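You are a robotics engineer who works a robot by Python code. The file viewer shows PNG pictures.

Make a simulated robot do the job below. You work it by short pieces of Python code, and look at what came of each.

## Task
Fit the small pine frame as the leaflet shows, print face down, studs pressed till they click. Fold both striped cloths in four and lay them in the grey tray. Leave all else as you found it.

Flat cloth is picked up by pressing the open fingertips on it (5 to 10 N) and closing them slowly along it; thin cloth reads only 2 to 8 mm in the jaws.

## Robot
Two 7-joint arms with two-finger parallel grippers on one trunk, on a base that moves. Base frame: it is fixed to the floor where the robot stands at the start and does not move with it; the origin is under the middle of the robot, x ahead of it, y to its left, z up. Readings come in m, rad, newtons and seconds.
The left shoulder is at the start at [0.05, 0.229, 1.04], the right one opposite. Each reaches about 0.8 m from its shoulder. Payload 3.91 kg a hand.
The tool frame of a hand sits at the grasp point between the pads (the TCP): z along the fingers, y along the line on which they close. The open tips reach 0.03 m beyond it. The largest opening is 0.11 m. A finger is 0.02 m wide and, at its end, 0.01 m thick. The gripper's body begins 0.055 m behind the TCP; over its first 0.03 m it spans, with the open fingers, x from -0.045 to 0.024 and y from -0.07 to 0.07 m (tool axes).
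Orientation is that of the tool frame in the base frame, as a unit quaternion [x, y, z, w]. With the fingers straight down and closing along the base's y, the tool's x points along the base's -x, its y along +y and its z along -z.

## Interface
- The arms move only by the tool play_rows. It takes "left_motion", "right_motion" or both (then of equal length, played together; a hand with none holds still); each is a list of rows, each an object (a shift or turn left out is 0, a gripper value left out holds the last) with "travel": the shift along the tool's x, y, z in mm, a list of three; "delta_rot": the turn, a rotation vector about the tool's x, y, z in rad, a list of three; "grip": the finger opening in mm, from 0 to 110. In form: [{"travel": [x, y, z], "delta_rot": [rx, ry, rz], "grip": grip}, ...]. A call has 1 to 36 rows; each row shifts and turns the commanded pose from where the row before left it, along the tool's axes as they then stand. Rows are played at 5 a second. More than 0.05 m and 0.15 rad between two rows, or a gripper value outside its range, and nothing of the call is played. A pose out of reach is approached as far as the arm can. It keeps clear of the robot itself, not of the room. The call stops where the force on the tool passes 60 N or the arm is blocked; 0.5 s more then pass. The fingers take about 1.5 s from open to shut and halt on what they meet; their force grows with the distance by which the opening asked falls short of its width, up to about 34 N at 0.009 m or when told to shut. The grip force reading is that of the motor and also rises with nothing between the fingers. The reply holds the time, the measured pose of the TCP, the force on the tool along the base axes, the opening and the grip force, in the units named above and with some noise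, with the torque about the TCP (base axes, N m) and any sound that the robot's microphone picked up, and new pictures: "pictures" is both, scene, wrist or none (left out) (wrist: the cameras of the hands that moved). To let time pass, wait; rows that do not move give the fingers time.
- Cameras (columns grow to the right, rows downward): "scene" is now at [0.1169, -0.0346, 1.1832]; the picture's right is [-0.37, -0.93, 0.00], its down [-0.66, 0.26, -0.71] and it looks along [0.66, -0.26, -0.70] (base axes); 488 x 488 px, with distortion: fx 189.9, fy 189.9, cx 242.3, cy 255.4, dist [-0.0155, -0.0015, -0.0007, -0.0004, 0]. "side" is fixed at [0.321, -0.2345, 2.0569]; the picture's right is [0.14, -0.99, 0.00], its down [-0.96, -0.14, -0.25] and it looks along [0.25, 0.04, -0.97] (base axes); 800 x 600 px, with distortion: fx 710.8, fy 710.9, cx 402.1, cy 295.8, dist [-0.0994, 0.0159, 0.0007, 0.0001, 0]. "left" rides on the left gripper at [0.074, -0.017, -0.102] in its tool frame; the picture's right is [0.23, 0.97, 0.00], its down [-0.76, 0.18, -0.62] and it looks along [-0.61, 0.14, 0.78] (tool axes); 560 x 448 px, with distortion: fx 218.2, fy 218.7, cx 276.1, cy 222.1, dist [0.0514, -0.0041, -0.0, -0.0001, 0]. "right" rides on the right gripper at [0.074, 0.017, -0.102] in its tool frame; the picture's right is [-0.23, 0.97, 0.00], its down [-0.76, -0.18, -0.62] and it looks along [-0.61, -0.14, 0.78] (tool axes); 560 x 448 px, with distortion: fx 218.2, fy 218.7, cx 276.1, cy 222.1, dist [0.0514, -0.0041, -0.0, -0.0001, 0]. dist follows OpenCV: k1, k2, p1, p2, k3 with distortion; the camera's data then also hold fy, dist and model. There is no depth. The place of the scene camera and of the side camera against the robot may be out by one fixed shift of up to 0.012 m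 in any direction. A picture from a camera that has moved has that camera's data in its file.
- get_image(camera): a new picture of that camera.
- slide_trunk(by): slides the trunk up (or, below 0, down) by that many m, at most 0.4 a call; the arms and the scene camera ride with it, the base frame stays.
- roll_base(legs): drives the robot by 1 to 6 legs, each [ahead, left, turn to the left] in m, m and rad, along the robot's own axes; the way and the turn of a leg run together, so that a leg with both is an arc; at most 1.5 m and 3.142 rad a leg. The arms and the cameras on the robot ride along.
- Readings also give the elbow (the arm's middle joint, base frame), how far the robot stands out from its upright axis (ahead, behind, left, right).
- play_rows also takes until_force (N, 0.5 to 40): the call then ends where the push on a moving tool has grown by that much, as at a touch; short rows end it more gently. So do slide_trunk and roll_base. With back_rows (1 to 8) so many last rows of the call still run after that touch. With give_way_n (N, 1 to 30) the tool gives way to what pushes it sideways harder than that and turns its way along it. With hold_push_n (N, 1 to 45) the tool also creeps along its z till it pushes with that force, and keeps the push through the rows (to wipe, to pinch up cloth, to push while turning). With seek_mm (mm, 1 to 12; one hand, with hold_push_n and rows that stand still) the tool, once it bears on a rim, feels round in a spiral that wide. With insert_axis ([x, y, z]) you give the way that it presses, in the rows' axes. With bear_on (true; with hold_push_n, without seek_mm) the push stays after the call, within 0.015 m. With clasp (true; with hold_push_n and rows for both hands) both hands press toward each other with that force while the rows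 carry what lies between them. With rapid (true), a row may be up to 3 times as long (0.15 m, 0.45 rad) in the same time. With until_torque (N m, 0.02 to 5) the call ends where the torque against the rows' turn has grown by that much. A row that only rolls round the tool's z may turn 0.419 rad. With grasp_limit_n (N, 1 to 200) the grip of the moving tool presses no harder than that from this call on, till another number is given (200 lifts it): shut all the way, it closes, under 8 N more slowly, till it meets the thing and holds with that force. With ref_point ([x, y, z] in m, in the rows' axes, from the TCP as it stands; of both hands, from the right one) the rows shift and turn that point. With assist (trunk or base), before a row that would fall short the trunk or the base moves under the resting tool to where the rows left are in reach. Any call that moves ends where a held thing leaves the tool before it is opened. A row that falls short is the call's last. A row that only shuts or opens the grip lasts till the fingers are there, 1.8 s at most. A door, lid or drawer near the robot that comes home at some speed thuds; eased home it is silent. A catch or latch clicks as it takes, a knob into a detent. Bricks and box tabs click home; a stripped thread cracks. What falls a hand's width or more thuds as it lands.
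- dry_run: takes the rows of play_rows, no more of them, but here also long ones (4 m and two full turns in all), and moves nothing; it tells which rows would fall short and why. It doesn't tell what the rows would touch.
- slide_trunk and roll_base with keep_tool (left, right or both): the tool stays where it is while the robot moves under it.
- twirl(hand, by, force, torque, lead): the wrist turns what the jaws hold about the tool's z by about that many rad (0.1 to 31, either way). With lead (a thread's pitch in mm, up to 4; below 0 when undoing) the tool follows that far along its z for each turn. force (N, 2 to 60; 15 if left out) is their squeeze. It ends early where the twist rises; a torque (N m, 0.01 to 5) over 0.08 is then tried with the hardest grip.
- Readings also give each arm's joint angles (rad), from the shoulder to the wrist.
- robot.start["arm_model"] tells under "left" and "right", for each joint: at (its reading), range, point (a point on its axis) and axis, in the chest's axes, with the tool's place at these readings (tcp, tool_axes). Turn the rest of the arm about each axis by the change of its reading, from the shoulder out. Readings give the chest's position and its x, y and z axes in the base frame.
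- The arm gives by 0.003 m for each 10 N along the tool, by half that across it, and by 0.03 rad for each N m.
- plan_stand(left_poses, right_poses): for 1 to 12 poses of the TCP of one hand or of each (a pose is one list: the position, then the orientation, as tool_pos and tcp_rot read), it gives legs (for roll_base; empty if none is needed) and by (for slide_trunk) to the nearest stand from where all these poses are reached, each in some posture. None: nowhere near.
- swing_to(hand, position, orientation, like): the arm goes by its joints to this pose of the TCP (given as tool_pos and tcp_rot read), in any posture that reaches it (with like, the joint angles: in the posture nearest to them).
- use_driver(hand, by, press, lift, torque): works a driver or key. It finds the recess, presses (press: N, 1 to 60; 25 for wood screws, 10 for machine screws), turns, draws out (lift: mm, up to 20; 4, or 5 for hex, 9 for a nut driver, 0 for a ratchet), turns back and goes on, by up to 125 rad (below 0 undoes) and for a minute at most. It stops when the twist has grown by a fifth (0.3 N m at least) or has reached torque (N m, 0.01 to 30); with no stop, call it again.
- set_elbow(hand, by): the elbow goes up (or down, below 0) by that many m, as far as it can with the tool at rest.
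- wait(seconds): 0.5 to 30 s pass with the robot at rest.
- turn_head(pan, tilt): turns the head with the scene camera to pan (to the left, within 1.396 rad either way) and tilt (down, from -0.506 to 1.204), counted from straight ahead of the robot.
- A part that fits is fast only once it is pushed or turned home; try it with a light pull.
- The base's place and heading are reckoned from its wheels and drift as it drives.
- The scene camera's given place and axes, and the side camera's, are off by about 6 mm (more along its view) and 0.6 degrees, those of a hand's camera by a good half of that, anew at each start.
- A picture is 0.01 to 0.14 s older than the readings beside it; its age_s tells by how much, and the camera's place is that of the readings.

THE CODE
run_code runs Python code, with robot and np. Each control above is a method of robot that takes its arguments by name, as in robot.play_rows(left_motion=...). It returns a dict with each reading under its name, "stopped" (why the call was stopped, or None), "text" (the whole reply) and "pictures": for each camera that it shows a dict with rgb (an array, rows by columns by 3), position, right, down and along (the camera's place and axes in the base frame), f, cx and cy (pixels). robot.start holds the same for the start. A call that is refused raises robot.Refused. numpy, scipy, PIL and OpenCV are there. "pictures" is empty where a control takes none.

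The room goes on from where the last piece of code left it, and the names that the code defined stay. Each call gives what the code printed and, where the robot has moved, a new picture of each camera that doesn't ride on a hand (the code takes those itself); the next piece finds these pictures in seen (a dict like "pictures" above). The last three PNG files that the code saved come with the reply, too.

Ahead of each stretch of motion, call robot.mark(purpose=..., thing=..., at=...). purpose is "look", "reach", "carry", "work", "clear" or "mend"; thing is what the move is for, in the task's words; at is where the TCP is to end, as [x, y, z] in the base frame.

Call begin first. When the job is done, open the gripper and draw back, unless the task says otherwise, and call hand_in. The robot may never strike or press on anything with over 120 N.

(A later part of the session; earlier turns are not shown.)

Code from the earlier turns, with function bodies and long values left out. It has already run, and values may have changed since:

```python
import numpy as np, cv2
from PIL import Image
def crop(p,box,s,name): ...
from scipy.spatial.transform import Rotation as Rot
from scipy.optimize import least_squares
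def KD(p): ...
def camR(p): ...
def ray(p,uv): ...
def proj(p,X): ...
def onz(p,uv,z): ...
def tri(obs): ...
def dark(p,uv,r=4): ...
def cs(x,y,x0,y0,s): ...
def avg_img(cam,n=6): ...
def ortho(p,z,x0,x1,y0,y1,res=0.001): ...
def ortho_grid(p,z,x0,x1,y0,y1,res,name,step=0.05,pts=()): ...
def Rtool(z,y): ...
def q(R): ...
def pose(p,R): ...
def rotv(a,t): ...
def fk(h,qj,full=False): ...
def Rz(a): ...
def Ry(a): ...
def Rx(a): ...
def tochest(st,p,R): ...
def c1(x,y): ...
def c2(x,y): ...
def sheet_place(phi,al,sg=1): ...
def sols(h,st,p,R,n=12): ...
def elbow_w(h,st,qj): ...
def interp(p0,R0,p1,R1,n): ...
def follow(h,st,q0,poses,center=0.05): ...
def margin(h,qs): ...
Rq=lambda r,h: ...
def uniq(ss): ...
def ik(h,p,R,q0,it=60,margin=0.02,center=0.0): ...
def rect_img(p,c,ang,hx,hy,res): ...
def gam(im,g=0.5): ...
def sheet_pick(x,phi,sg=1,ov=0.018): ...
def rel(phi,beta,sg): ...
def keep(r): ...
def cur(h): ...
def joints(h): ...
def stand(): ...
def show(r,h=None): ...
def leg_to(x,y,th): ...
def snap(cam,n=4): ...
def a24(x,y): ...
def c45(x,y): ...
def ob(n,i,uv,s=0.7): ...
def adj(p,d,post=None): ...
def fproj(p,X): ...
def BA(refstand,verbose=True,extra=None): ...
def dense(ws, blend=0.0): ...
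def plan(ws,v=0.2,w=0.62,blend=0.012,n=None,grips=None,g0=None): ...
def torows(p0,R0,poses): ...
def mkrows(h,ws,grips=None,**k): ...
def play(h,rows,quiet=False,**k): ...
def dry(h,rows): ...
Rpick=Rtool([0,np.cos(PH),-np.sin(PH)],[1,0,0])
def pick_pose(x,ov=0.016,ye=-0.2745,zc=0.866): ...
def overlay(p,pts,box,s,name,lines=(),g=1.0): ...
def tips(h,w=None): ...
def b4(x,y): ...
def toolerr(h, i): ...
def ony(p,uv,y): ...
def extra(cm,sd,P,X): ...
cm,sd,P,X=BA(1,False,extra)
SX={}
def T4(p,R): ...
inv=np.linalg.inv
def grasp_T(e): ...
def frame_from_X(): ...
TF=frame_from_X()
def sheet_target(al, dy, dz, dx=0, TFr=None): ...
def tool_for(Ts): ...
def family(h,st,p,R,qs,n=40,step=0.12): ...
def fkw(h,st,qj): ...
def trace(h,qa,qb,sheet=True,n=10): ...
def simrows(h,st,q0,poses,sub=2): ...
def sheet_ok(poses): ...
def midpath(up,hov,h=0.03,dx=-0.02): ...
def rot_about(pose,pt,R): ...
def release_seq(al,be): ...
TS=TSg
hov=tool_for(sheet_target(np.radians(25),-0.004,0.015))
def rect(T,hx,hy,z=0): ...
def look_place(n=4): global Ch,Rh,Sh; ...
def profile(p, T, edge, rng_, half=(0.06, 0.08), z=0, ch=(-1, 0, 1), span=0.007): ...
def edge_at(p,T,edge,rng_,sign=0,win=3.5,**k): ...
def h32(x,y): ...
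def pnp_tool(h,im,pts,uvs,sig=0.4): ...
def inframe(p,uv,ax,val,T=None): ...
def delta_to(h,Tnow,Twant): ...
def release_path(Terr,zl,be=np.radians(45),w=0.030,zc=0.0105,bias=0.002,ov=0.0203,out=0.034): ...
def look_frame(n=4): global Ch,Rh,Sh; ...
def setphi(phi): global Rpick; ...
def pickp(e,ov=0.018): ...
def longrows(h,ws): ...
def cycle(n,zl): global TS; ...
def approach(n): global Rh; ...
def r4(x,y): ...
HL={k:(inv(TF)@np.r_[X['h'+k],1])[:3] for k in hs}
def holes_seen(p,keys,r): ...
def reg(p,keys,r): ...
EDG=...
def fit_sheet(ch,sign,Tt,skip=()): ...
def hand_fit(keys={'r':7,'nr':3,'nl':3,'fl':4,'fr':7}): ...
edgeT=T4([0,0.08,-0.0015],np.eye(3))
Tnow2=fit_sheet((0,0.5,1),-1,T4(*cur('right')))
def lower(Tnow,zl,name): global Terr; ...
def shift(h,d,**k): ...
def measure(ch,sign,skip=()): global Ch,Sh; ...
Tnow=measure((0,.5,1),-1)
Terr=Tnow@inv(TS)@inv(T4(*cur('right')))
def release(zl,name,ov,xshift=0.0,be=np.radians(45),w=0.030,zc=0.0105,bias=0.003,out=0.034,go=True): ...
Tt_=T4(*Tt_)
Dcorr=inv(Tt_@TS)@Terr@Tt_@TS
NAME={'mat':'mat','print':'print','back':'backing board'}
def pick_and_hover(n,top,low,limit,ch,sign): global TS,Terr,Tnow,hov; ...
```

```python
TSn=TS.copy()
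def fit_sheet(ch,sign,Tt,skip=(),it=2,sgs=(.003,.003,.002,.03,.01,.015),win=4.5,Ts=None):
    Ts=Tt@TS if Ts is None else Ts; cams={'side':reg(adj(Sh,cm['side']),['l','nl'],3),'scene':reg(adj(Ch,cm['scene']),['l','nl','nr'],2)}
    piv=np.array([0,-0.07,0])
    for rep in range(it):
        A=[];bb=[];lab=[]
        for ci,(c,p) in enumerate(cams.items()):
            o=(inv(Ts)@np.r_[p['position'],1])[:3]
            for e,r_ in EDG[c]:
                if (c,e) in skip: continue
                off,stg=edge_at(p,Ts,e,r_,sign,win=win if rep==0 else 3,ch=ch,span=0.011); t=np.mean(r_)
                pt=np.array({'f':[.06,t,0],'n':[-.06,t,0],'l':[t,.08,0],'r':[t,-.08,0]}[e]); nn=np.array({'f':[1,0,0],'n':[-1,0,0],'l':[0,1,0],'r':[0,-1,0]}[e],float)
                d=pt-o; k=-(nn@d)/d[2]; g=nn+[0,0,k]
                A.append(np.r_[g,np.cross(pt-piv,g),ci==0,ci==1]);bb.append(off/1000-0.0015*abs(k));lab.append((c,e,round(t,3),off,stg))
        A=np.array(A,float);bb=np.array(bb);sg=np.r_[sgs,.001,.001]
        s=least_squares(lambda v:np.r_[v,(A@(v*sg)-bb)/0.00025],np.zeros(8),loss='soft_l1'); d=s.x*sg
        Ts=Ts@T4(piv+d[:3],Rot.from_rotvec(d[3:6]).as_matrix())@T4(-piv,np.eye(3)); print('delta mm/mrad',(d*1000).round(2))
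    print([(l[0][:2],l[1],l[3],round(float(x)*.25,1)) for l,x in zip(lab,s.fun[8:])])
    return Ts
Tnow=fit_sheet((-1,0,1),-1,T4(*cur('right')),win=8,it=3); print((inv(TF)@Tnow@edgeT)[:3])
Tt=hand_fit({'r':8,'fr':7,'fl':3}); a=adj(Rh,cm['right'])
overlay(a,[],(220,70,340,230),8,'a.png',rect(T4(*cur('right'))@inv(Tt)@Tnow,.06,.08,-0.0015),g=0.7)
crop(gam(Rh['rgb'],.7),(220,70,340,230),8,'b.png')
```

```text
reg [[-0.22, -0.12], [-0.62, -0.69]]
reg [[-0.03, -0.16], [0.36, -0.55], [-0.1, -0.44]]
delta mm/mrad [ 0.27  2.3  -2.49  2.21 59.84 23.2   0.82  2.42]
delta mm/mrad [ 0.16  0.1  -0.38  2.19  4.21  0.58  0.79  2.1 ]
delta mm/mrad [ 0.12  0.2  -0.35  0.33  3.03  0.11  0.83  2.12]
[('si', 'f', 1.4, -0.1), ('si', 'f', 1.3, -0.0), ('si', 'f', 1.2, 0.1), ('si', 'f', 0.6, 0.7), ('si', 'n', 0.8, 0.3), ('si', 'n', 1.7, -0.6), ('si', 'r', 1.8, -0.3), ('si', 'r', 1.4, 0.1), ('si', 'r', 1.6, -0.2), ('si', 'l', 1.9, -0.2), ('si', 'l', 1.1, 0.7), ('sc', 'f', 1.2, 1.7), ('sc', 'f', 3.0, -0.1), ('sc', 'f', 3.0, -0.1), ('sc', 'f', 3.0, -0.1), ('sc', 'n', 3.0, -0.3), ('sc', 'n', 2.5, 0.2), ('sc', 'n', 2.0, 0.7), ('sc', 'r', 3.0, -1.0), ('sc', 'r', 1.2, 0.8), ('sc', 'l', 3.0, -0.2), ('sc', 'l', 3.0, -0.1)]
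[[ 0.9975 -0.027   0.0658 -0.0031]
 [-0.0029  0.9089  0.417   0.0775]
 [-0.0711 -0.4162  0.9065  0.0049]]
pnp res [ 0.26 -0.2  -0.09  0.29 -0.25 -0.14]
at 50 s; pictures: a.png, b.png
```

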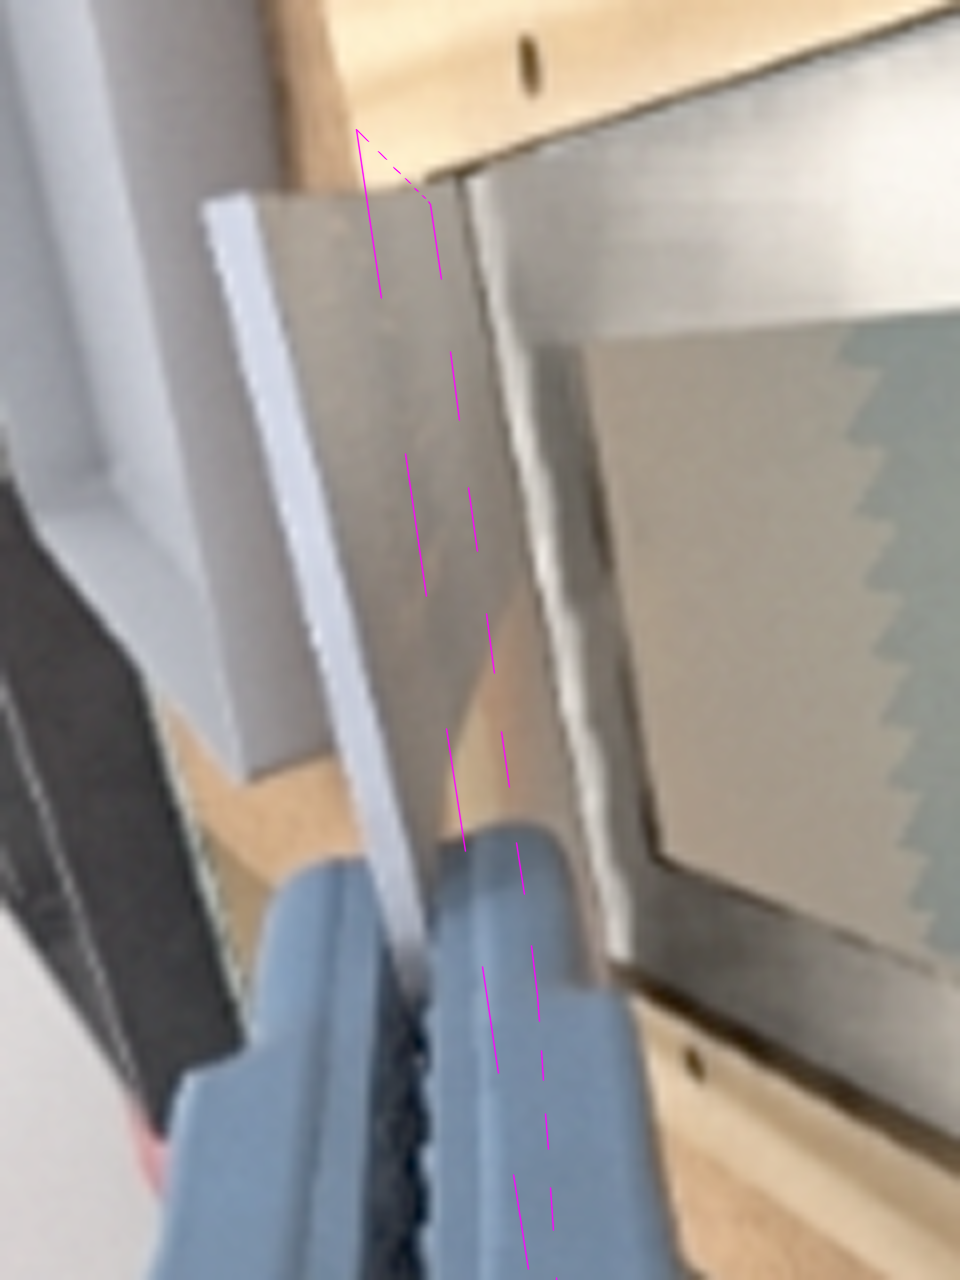

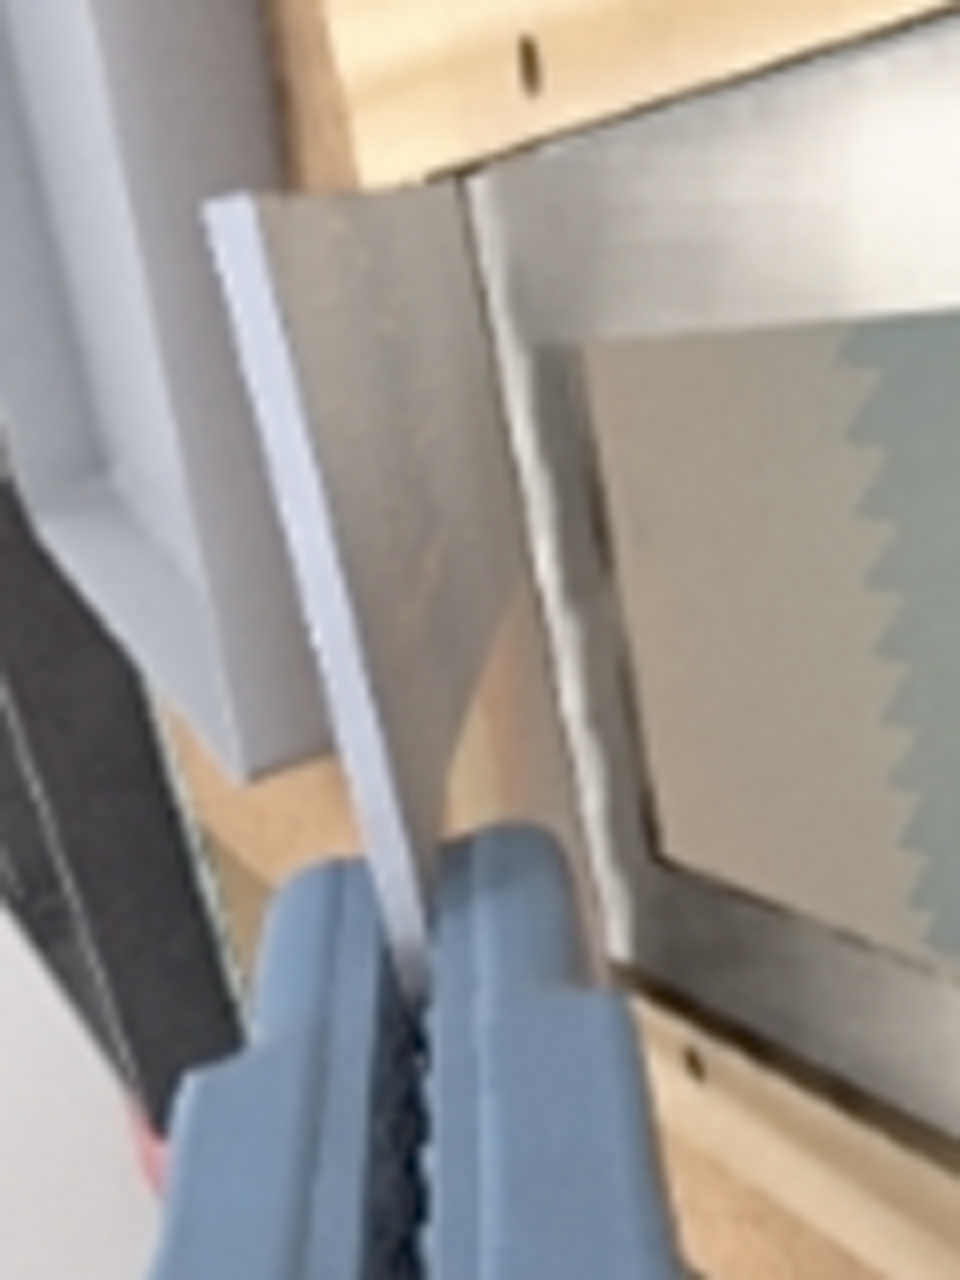

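```python
a=adj(Rh,cm['right']); keys={'r':8,'fr':7,'fl':3}
uvs={k:dark(a,dark(a,fproj(a,(TF@np.r_[HL[k],1])[:3])[0],r+1),r) for k,r in keys.items()}
uvs['nl']=dark(a,cs(693,1064,220,70,8),2); uvs['nr']=dark(a,h32(931,733),3)
b,Tt,rs_=pnp_tool('right',Rh,[(TF@np.r_[HL[k],1])[:3] for k in uvs],list(uvs.values()));print(rs_.round(2))
Sa=reg(adj(Sh,cm['side']),['l','nl','fl'],3);Ca=reg(adj(Ch,cm['scene']),['l','nl','nr'],2)
def h8(x,y): return cs(x,y,220,70,8)
for z in (0.004,0,-0.003,-0.006):
    print(z,'hand',[inframe(b,h8(*u),2,z).round(4) for u in[(462,182),(535,570),(608,960)]])
    print('   side',[inframe(Sa,cs(*u,295,290,7),2,z+0.0025).round(4) for u in[(277,232),(238,700)]])
    print('   scene',[inframe(Ca,cs(*u,250,280,8),2,z+0.0025).round(4) for u in[(267,291),(200,634)]])
im,xs,ys=rect_img(Sa,(TF@[0,0.06,0,1])[:3],TF[:3,:3],0.08,0.04,0.00015)
im2,xs,ys=rect_img(Ca,(TF@[0,0.06,0,1])[:3],TF[:3,:3],0.08,0.04,0.00015)
o=np.hstack([im,im2]).copy()
for xx in(0.0612,-0.0612): 
    for c in range(0,o.shape[1],12): cv2.line(o,(c,int((0.08-xx)/0.00015)),(c+4,int((0.08-xx)/0.00015)),(255,0,0),1)
Image.fromarray(o).save('a.png')
print(robot.wait(seconds=0.5)['right_force'] if False else '')
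```

```text
[ 0.4  -0.19 -0.17  0.29 -0.1  -0.09 -0.27  0.04 -0.03 -0.1 ]
reg [[-0.22, -0.12], [-0.62, -0.69], [-0.32, -0.09]]
reg [[-0.03, -0.16], [0.36, -0.55], [-0.1, -0.44]]
0.004 hand [array([0.0583, 0.0584, 0.004 ]), array([0.0092, 0.0581, 0.004 ]), array([-0.0528,  0.0582,  0.004 ])]
   side [array([0.057 , 0.0725, 0.0065]), array([-0.0613,  0.0711,  0.0065])]
   scene [array([0.0551, 0.0735, 0.0065]), array([-0.0611,  0.0715,  0.0065])]
0 hand [array([0.0583, 0.0673, 0.    ]), array([0.0075, 0.067 , 0.    ]), array([-0.0567,  0.0671,  0.    ])]
   side [array([0.0578, 0.0729, 0.0025]), array([-0.0609,  0.0716,  0.0025])]
   scene [array([0.0573, 0.0733, 0.0025]), array([-0.0598,  0.0713,  0.0025])]
-0.003 hand [array([ 0.0584,  0.074 , -0.003 ]), array([ 0.0063,  0.0737, -0.003 ]), array([-0.0597,  0.0739, -0.003 ])]
   side [array([ 0.0584,  0.0732, -0.0005]), array([-0.0605,  0.0719, -0.0005])]
   scene [array([ 0.059 ,  0.0732, -0.0005]), array([-0.0588,  0.0712, -0.0005])]
-0.006 hand [array([ 0.0585,  0.0807, -0.006 ]), array([ 0.005 ,  0.0804, -0.006 ]), array([-0.0626,  0.0806, -0.006 ])]
   side [array([ 0.059 ,  0.0736, -0.0035]), array([-0.0602,  0.0723, -0.0035])]
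   scene [array([ 0.0607,  0.073 , -0.0035]), array([-0.0578,  0.071 , -0.0035])]
at 50 s; pictures: a.png
```

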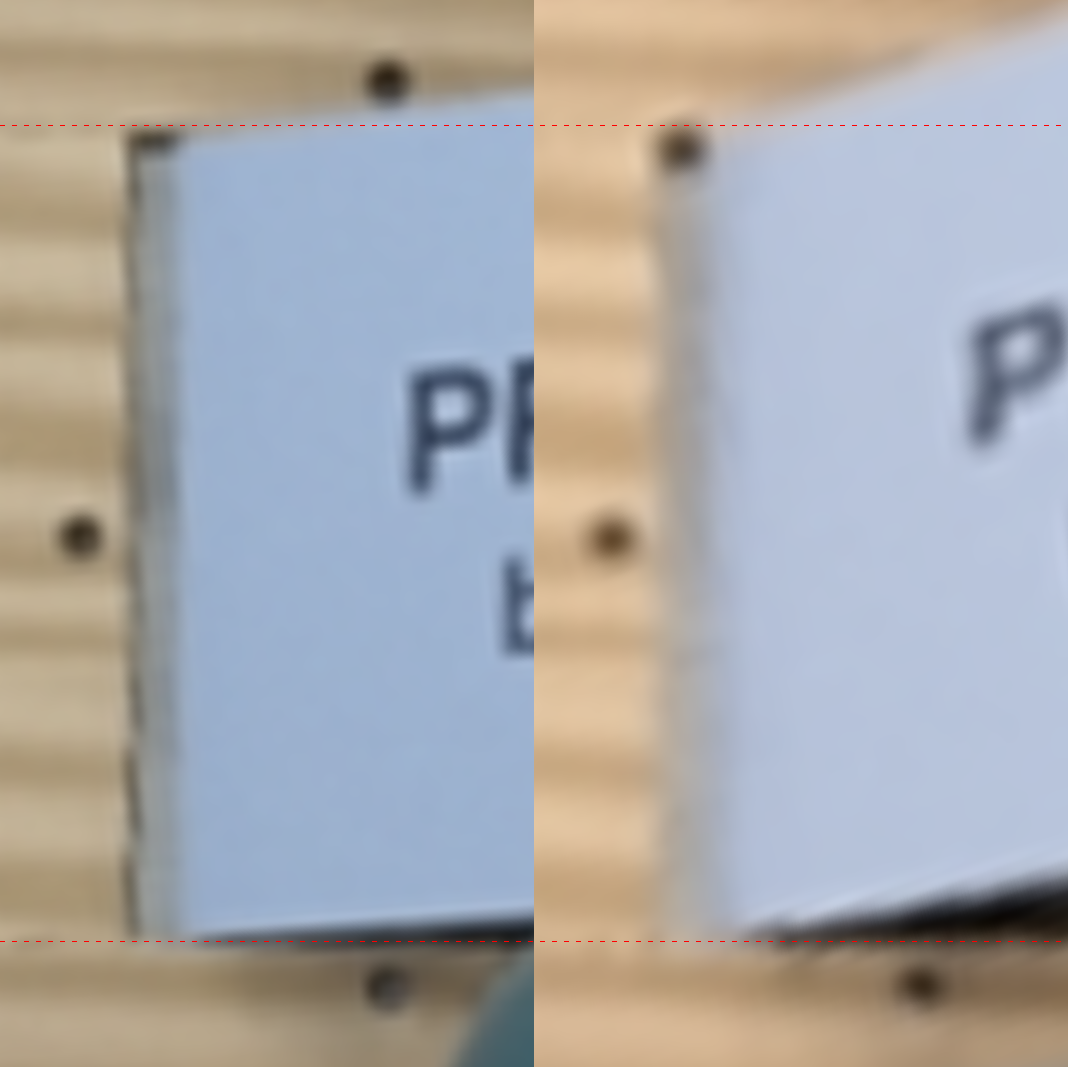

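```python
Tn=inv(TF)@T4(*cur('right'))@TS@edgeT; print(Tn[:3])
al=np.arctan2(Tn[1,2],Tn[2,2])
Tnow=TF@T4([-0.0011,0.0760,0.0078],Rz(0.011)@Rx(-al))@inv(edgeT)
Terr=Tnow@inv(TS)@inv(T4(*cur('right')))
w1=delta_to('right',Tnow,TF@T4([-0.0003,0.0775,0.004],Rz(0.005)@Rx(-al))@inv(edgeT))
w2=delta_to('right',Tnow,TF@T4([-0.0002,0.078,-0.0060],Rz(0.003)@Rx(-al))@inv(edgeT))
robot.mark(purpose='carry',thing='print',at=[float(a) for a in w2[0]])
r=play('right',mkrows('right',[w1,w2],v=0.02,blend=0.002),until_force=3)
print((inv(TF)@Terr@T4(*cur('right'))@TS@edgeT)[:3])
look_place(3)
```

```text
[[ 1.     -0.0033 -0.0013  0.0001]
 [ 0.0036  0.9069  0.4213  0.0762]
 [-0.0002 -0.4213  0.9069  0.0082]]
t 52.1 stopped: None
  right pos [ 0.511  -0.2332  0.8846] z [ 0.094  0.897 -0.432] F [0.8, 0.2, -0.2] T [-0.01, 0.07, 0.16] w 0.0027 gf 17.0 q [-0.85 -0.13  0.93  2.28 -1.44  1.47  0.02]
  > right joints allow a turn about the tool's z of: [2.967, -0.349]
[[ 1.     -0.0023 -0.0001  0.    ]
 [ 0.0021  0.9071  0.4209  0.0777]
 [-0.0008 -0.4209  0.9071 -0.0061]]
at 52 s; pictures: scene, side, a.png, b.png, c.png
```

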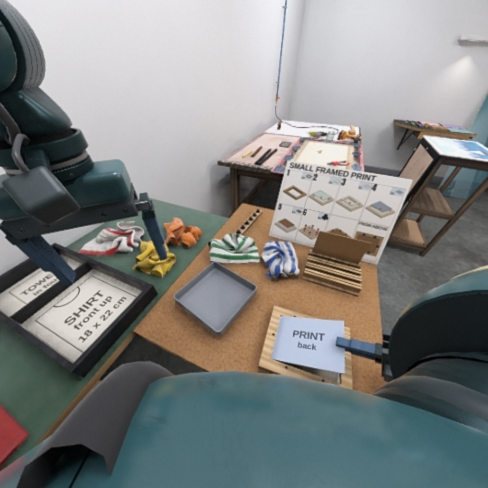

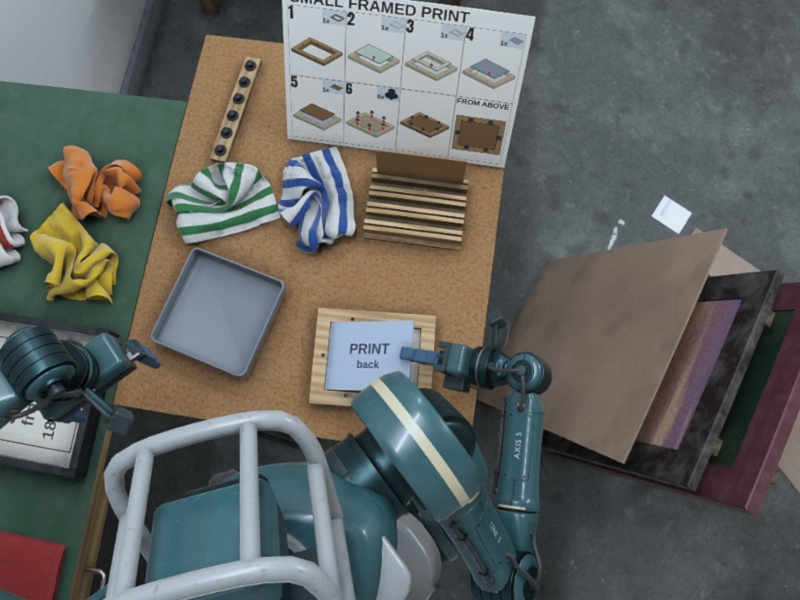

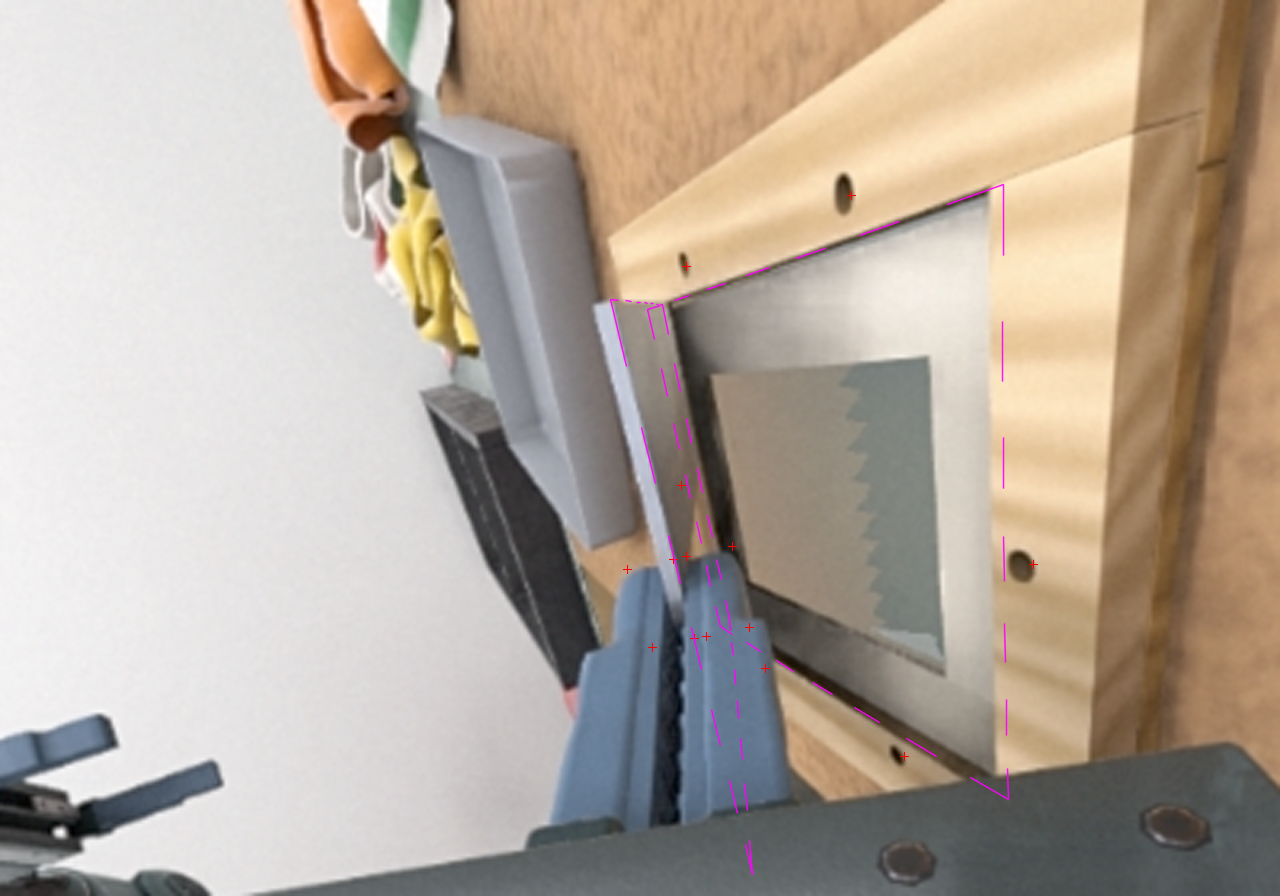

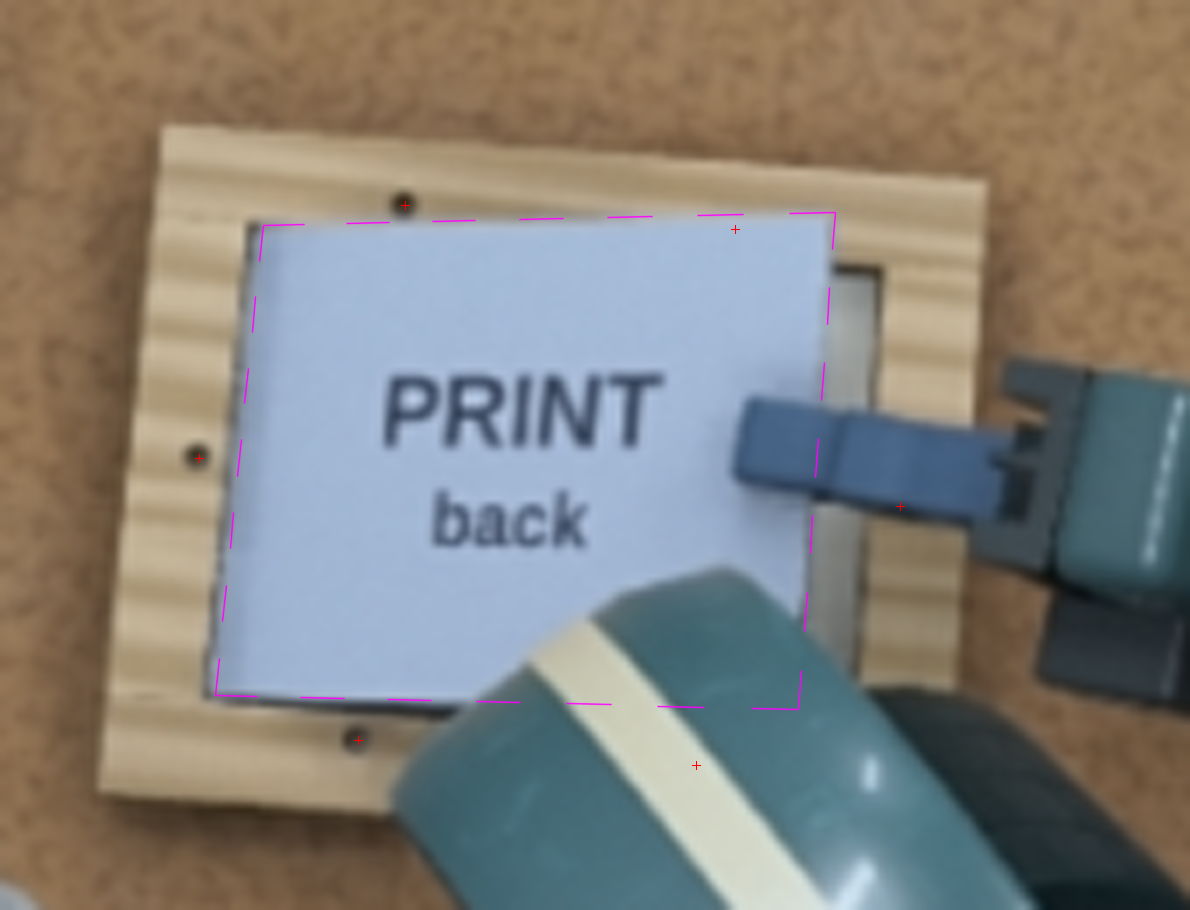

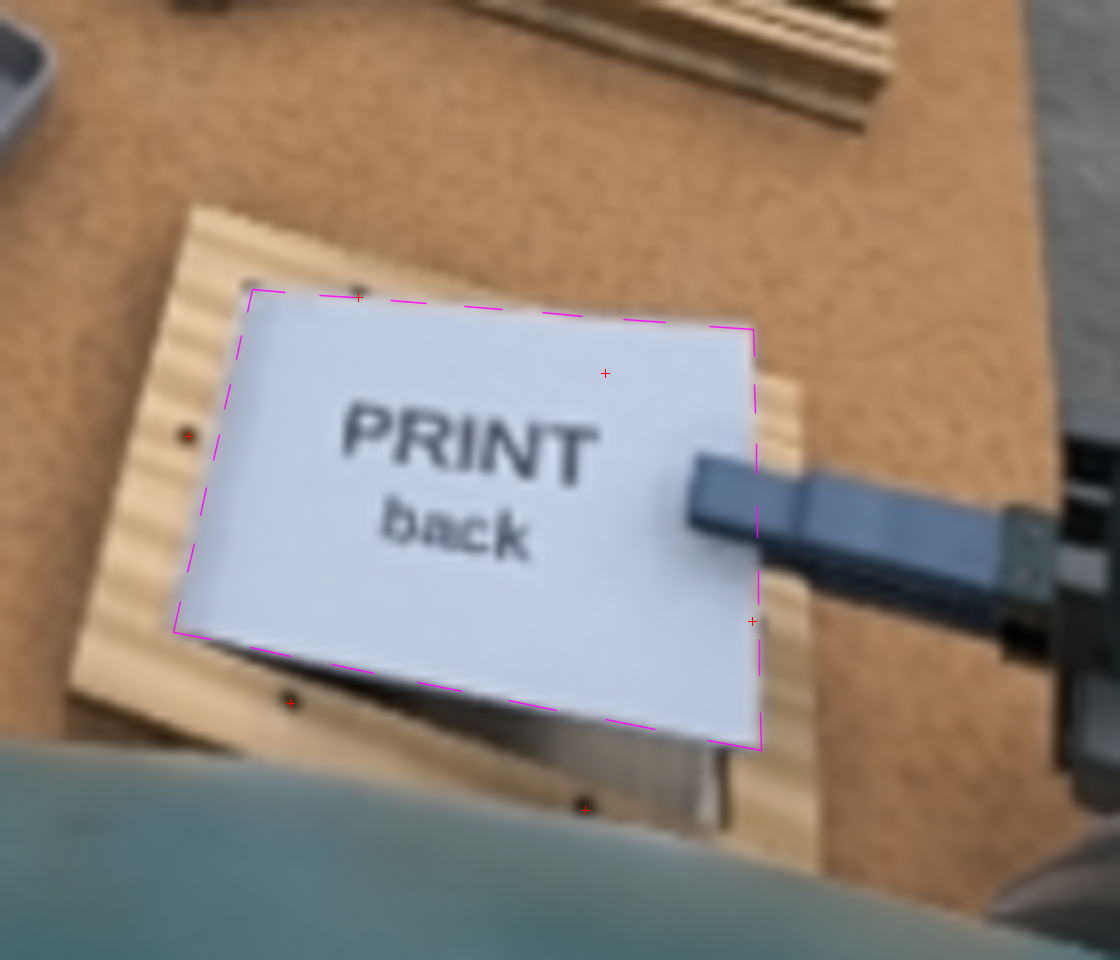

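```python
release(-0.0065,'print',0.0195,bias=0.002)
```

```text
a0 20.3 a1 11.1 y00 0.0770 [ 0.0004 -0.0731  0.049 ] [ 0.     -0.0745  0.0243]
every row is in reach
t 55.8 stopped: None
  right pos [ 0.512  -0.2621  0.8601] z [ 0.111  0.69  -0.715] F [0.2, 0.2, -0.4] T [0.02, 0.02, 0.03] w 0.0296 gf 0.2 q [-0.92 -0.08  0.92  2.38 -1.75  1.42  0.11]
  > right joints allow a turn about the tool's z of: [1.222, -3.142]
at 56 s; pictures: scene, side, a.png, b.png
```

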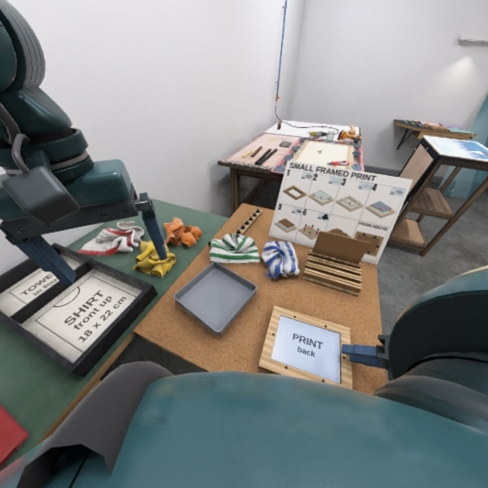

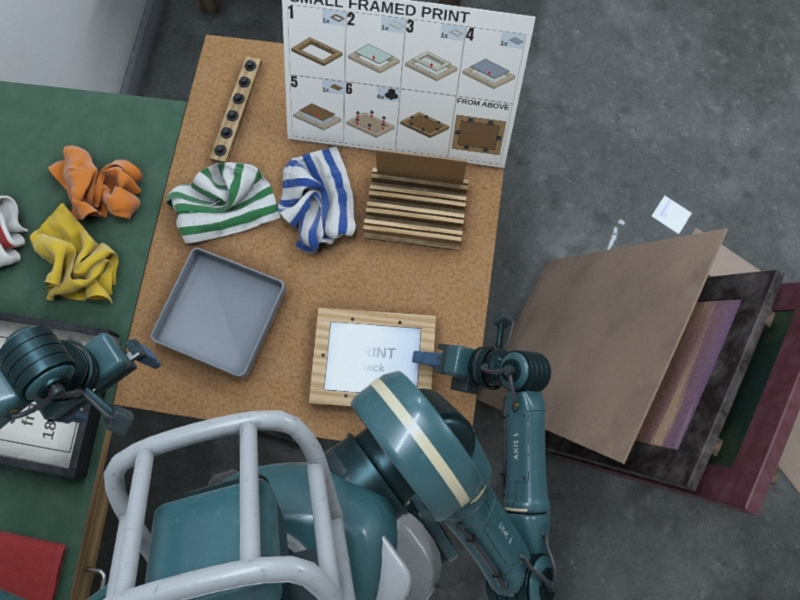

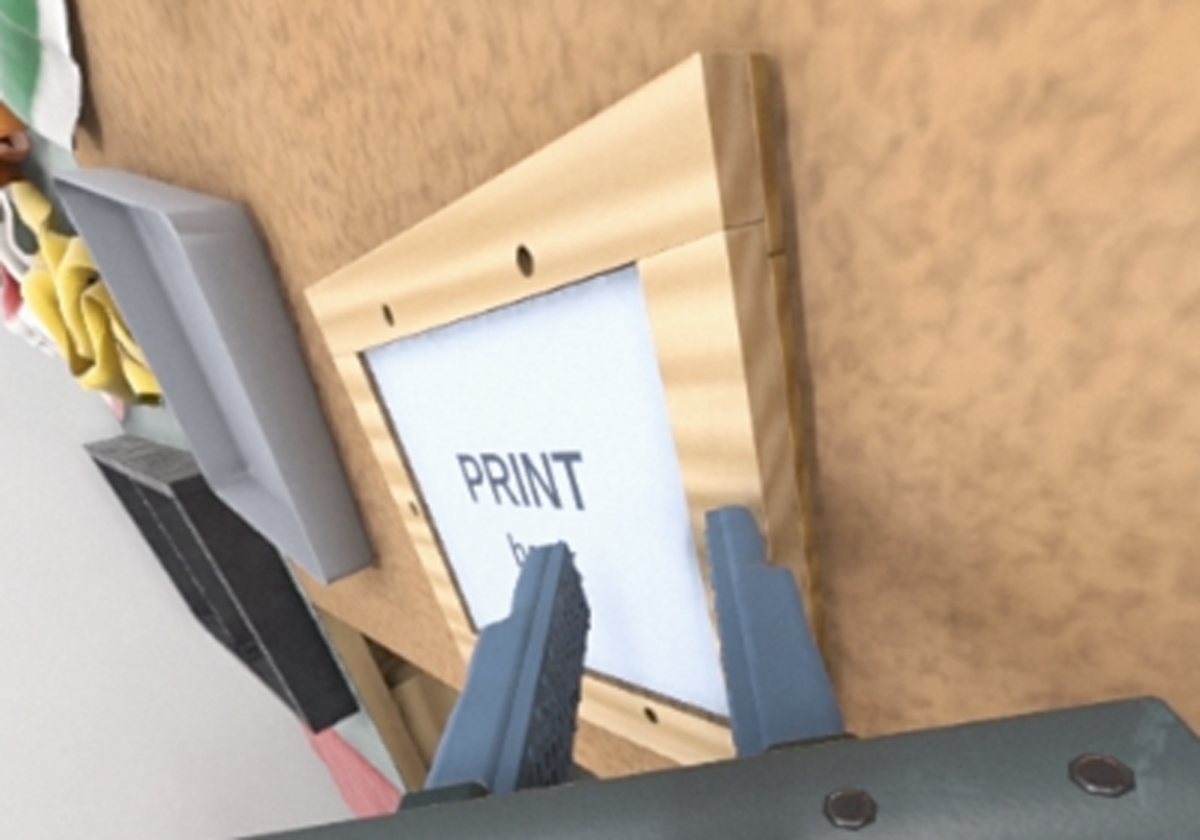

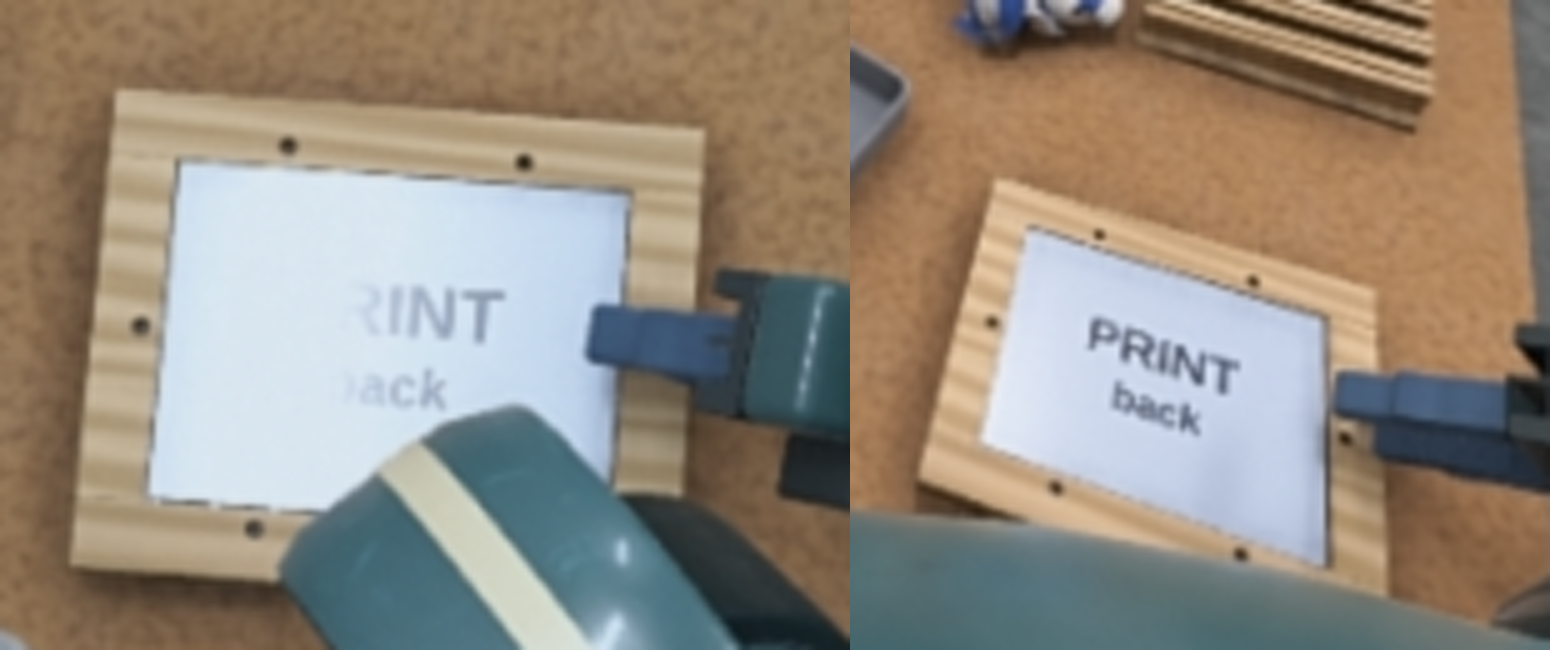

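```python
setphi(13)
A,B=cycle('back',-0.0035); txt=robot.dry_run(right_motion=longrows('right',A+B))['text']; print(txt)
assert 'every row' in txt
approach('back')
```

```text
every row is in reach
t 59.4 stopped: None
  right pos [ 0.8493 -0.3268  0.8775] z [ 0.001  0.974 -0.226] F [0.9, 0.5, -0.1] T [-0.01, 0.03, 0.14] w 0.0267 gf 0.0 q [ 0.19  0.97  0.46  0.41 -1.16  1.81  1.19]
  > right joints allow a turn about the tool's z of: [1.745, -4.189]
(0.1703, -0.1323, np.float64(0.7862466994687215), 1.1858)
at 59 s; pictures: scene, side, a.png
```

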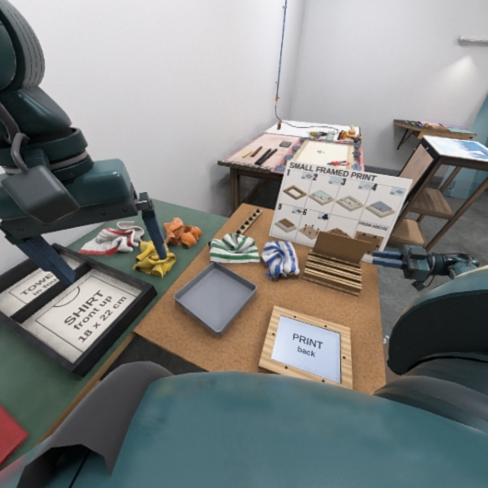

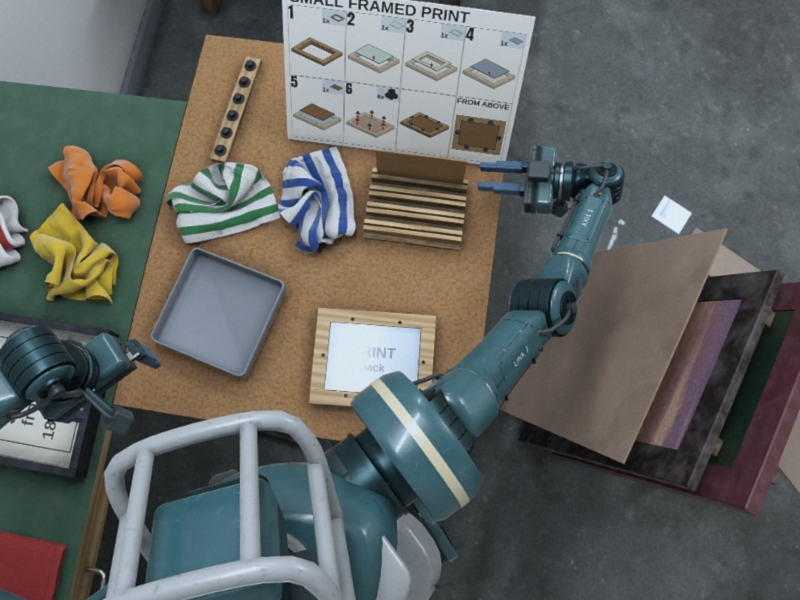

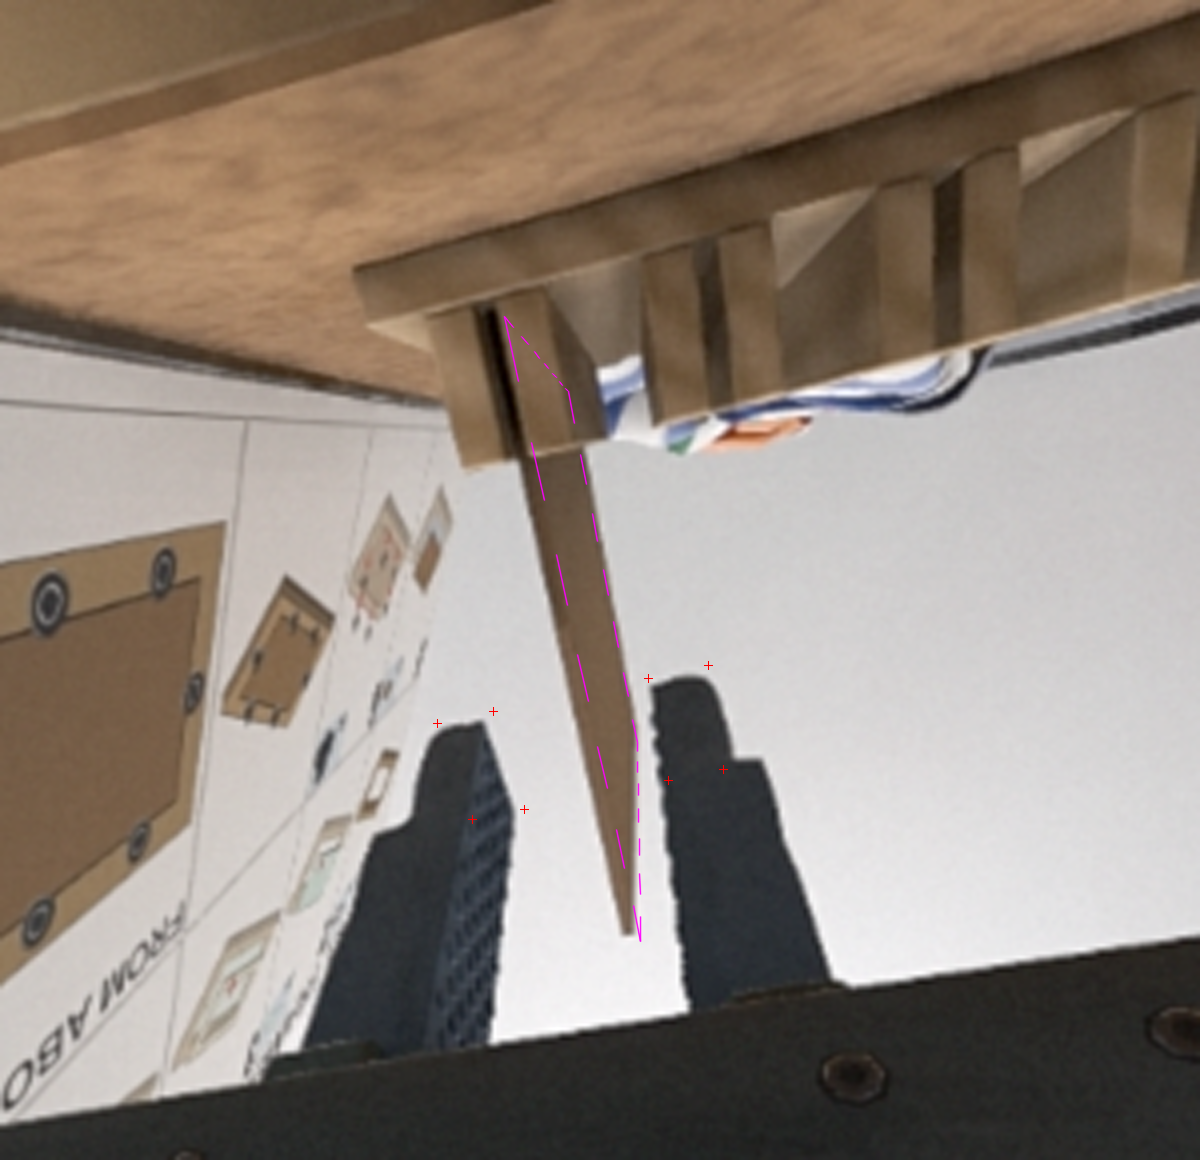

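```python
Dcorr=T4([0.0005,-0.0003,0],Rz(-0.012)@Rx(0.008))
pick_and_hover('back',(627,936),(527,462),30,(1,1,1),1)
```

```text
[ 0.8519 -0.2728  0.9222] [ 0.8506 -0.2728  0.8253] [ 0.8511 -0.2728  0.8622]
t 62.0 stopped: None
  right pos [ 0.8498 -0.2851  0.865 ] z [-0.004  0.976 -0.22 ] F [0.9, 0.2, 0.1] T [-0.01, 0.03, 0.19] w 0.002 gf 34.2 q [ 0.15  0.89  0.47  0.57 -1.14  1.7   1.27]
  > right joints allow a turn about the tool's z of: [1.745, -4.189]
t 66.1 stopped: None
  right pos [ 0.5113 -0.2356  0.8969] z [ 0.15   0.893 -0.424] F [1.1, 0.2, -0.4] T [-0.06, 0.07, 0.15] w 0.0018 gf 34.2 q [-0.89 -0.15  0.95  2.32 -1.41  1.41  0.02]
  > right joints allow a turn about the tool's z of: [2.967, 0.0]
(0.1703, -0.1322, np.float64(0.786388122061469), 1.1863) [0.182, -0.4022, 0.9831] [ 0.5105 -0.2361  0.8988]
reg [[-0.23, -0.21], [-0.58, -0.53]]
reg [[0.04, -0.08], [0.19, -0.56], [-0.07, -0.43]]
delta mm/mrad [ -1.81  -0.27  -0.61 -30.25 -11.79  -9.62   1.71   0.93]
delta mm/mrad [ -0.31   0.11   0.33 -11.94   3.8   -1.55   2.02   0.74]
[('si', 'f', 1.9, 0.0), ('si', 'f', 2.6, -0.6), ('si', 'f', 1.8, 0.2), ('si', 'f', 2.0, 0.1), ('si', 'n', 3.0, -0.6), ('si', 'n', 3.0, -0.6), ('si', 'r', 2.7, -0.1), ('si', 'r', 1.9, 0.6), ('si', 'r', 2.7, -0.4), ('si', 'l', 1.5, 0.5), ('si', 'l', 1.7, 0.6), ('sc', 'f', 3.0, -2.4), ('sc', 'f', 0.4, 0.5), ('sc', 'f', 0.4, 0.7), ('sc', 'f', 2.1, -0.8), ('sc', 'n', 1.1, 0.6), ('sc', 'n', 1.6, -0.0), ('sc', 'n', -0.1, 1.6), ('sc', 'r', 1.0, -0.2), ('sc', 'r', 0.4, 0.3), ('sc', 'l', 1.9, -1.1), ('sc', 'l', 2.0, -1.0)]
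[[ 0.9999  0.0141 -0.0094  0.0009]
 [-0.0082  0.8873  0.461   0.0738]
 [ 0.0148 -0.4609  0.8873  0.0002]]
at 66 s; pictures: scene, side, a.png, b.png, c.png
```

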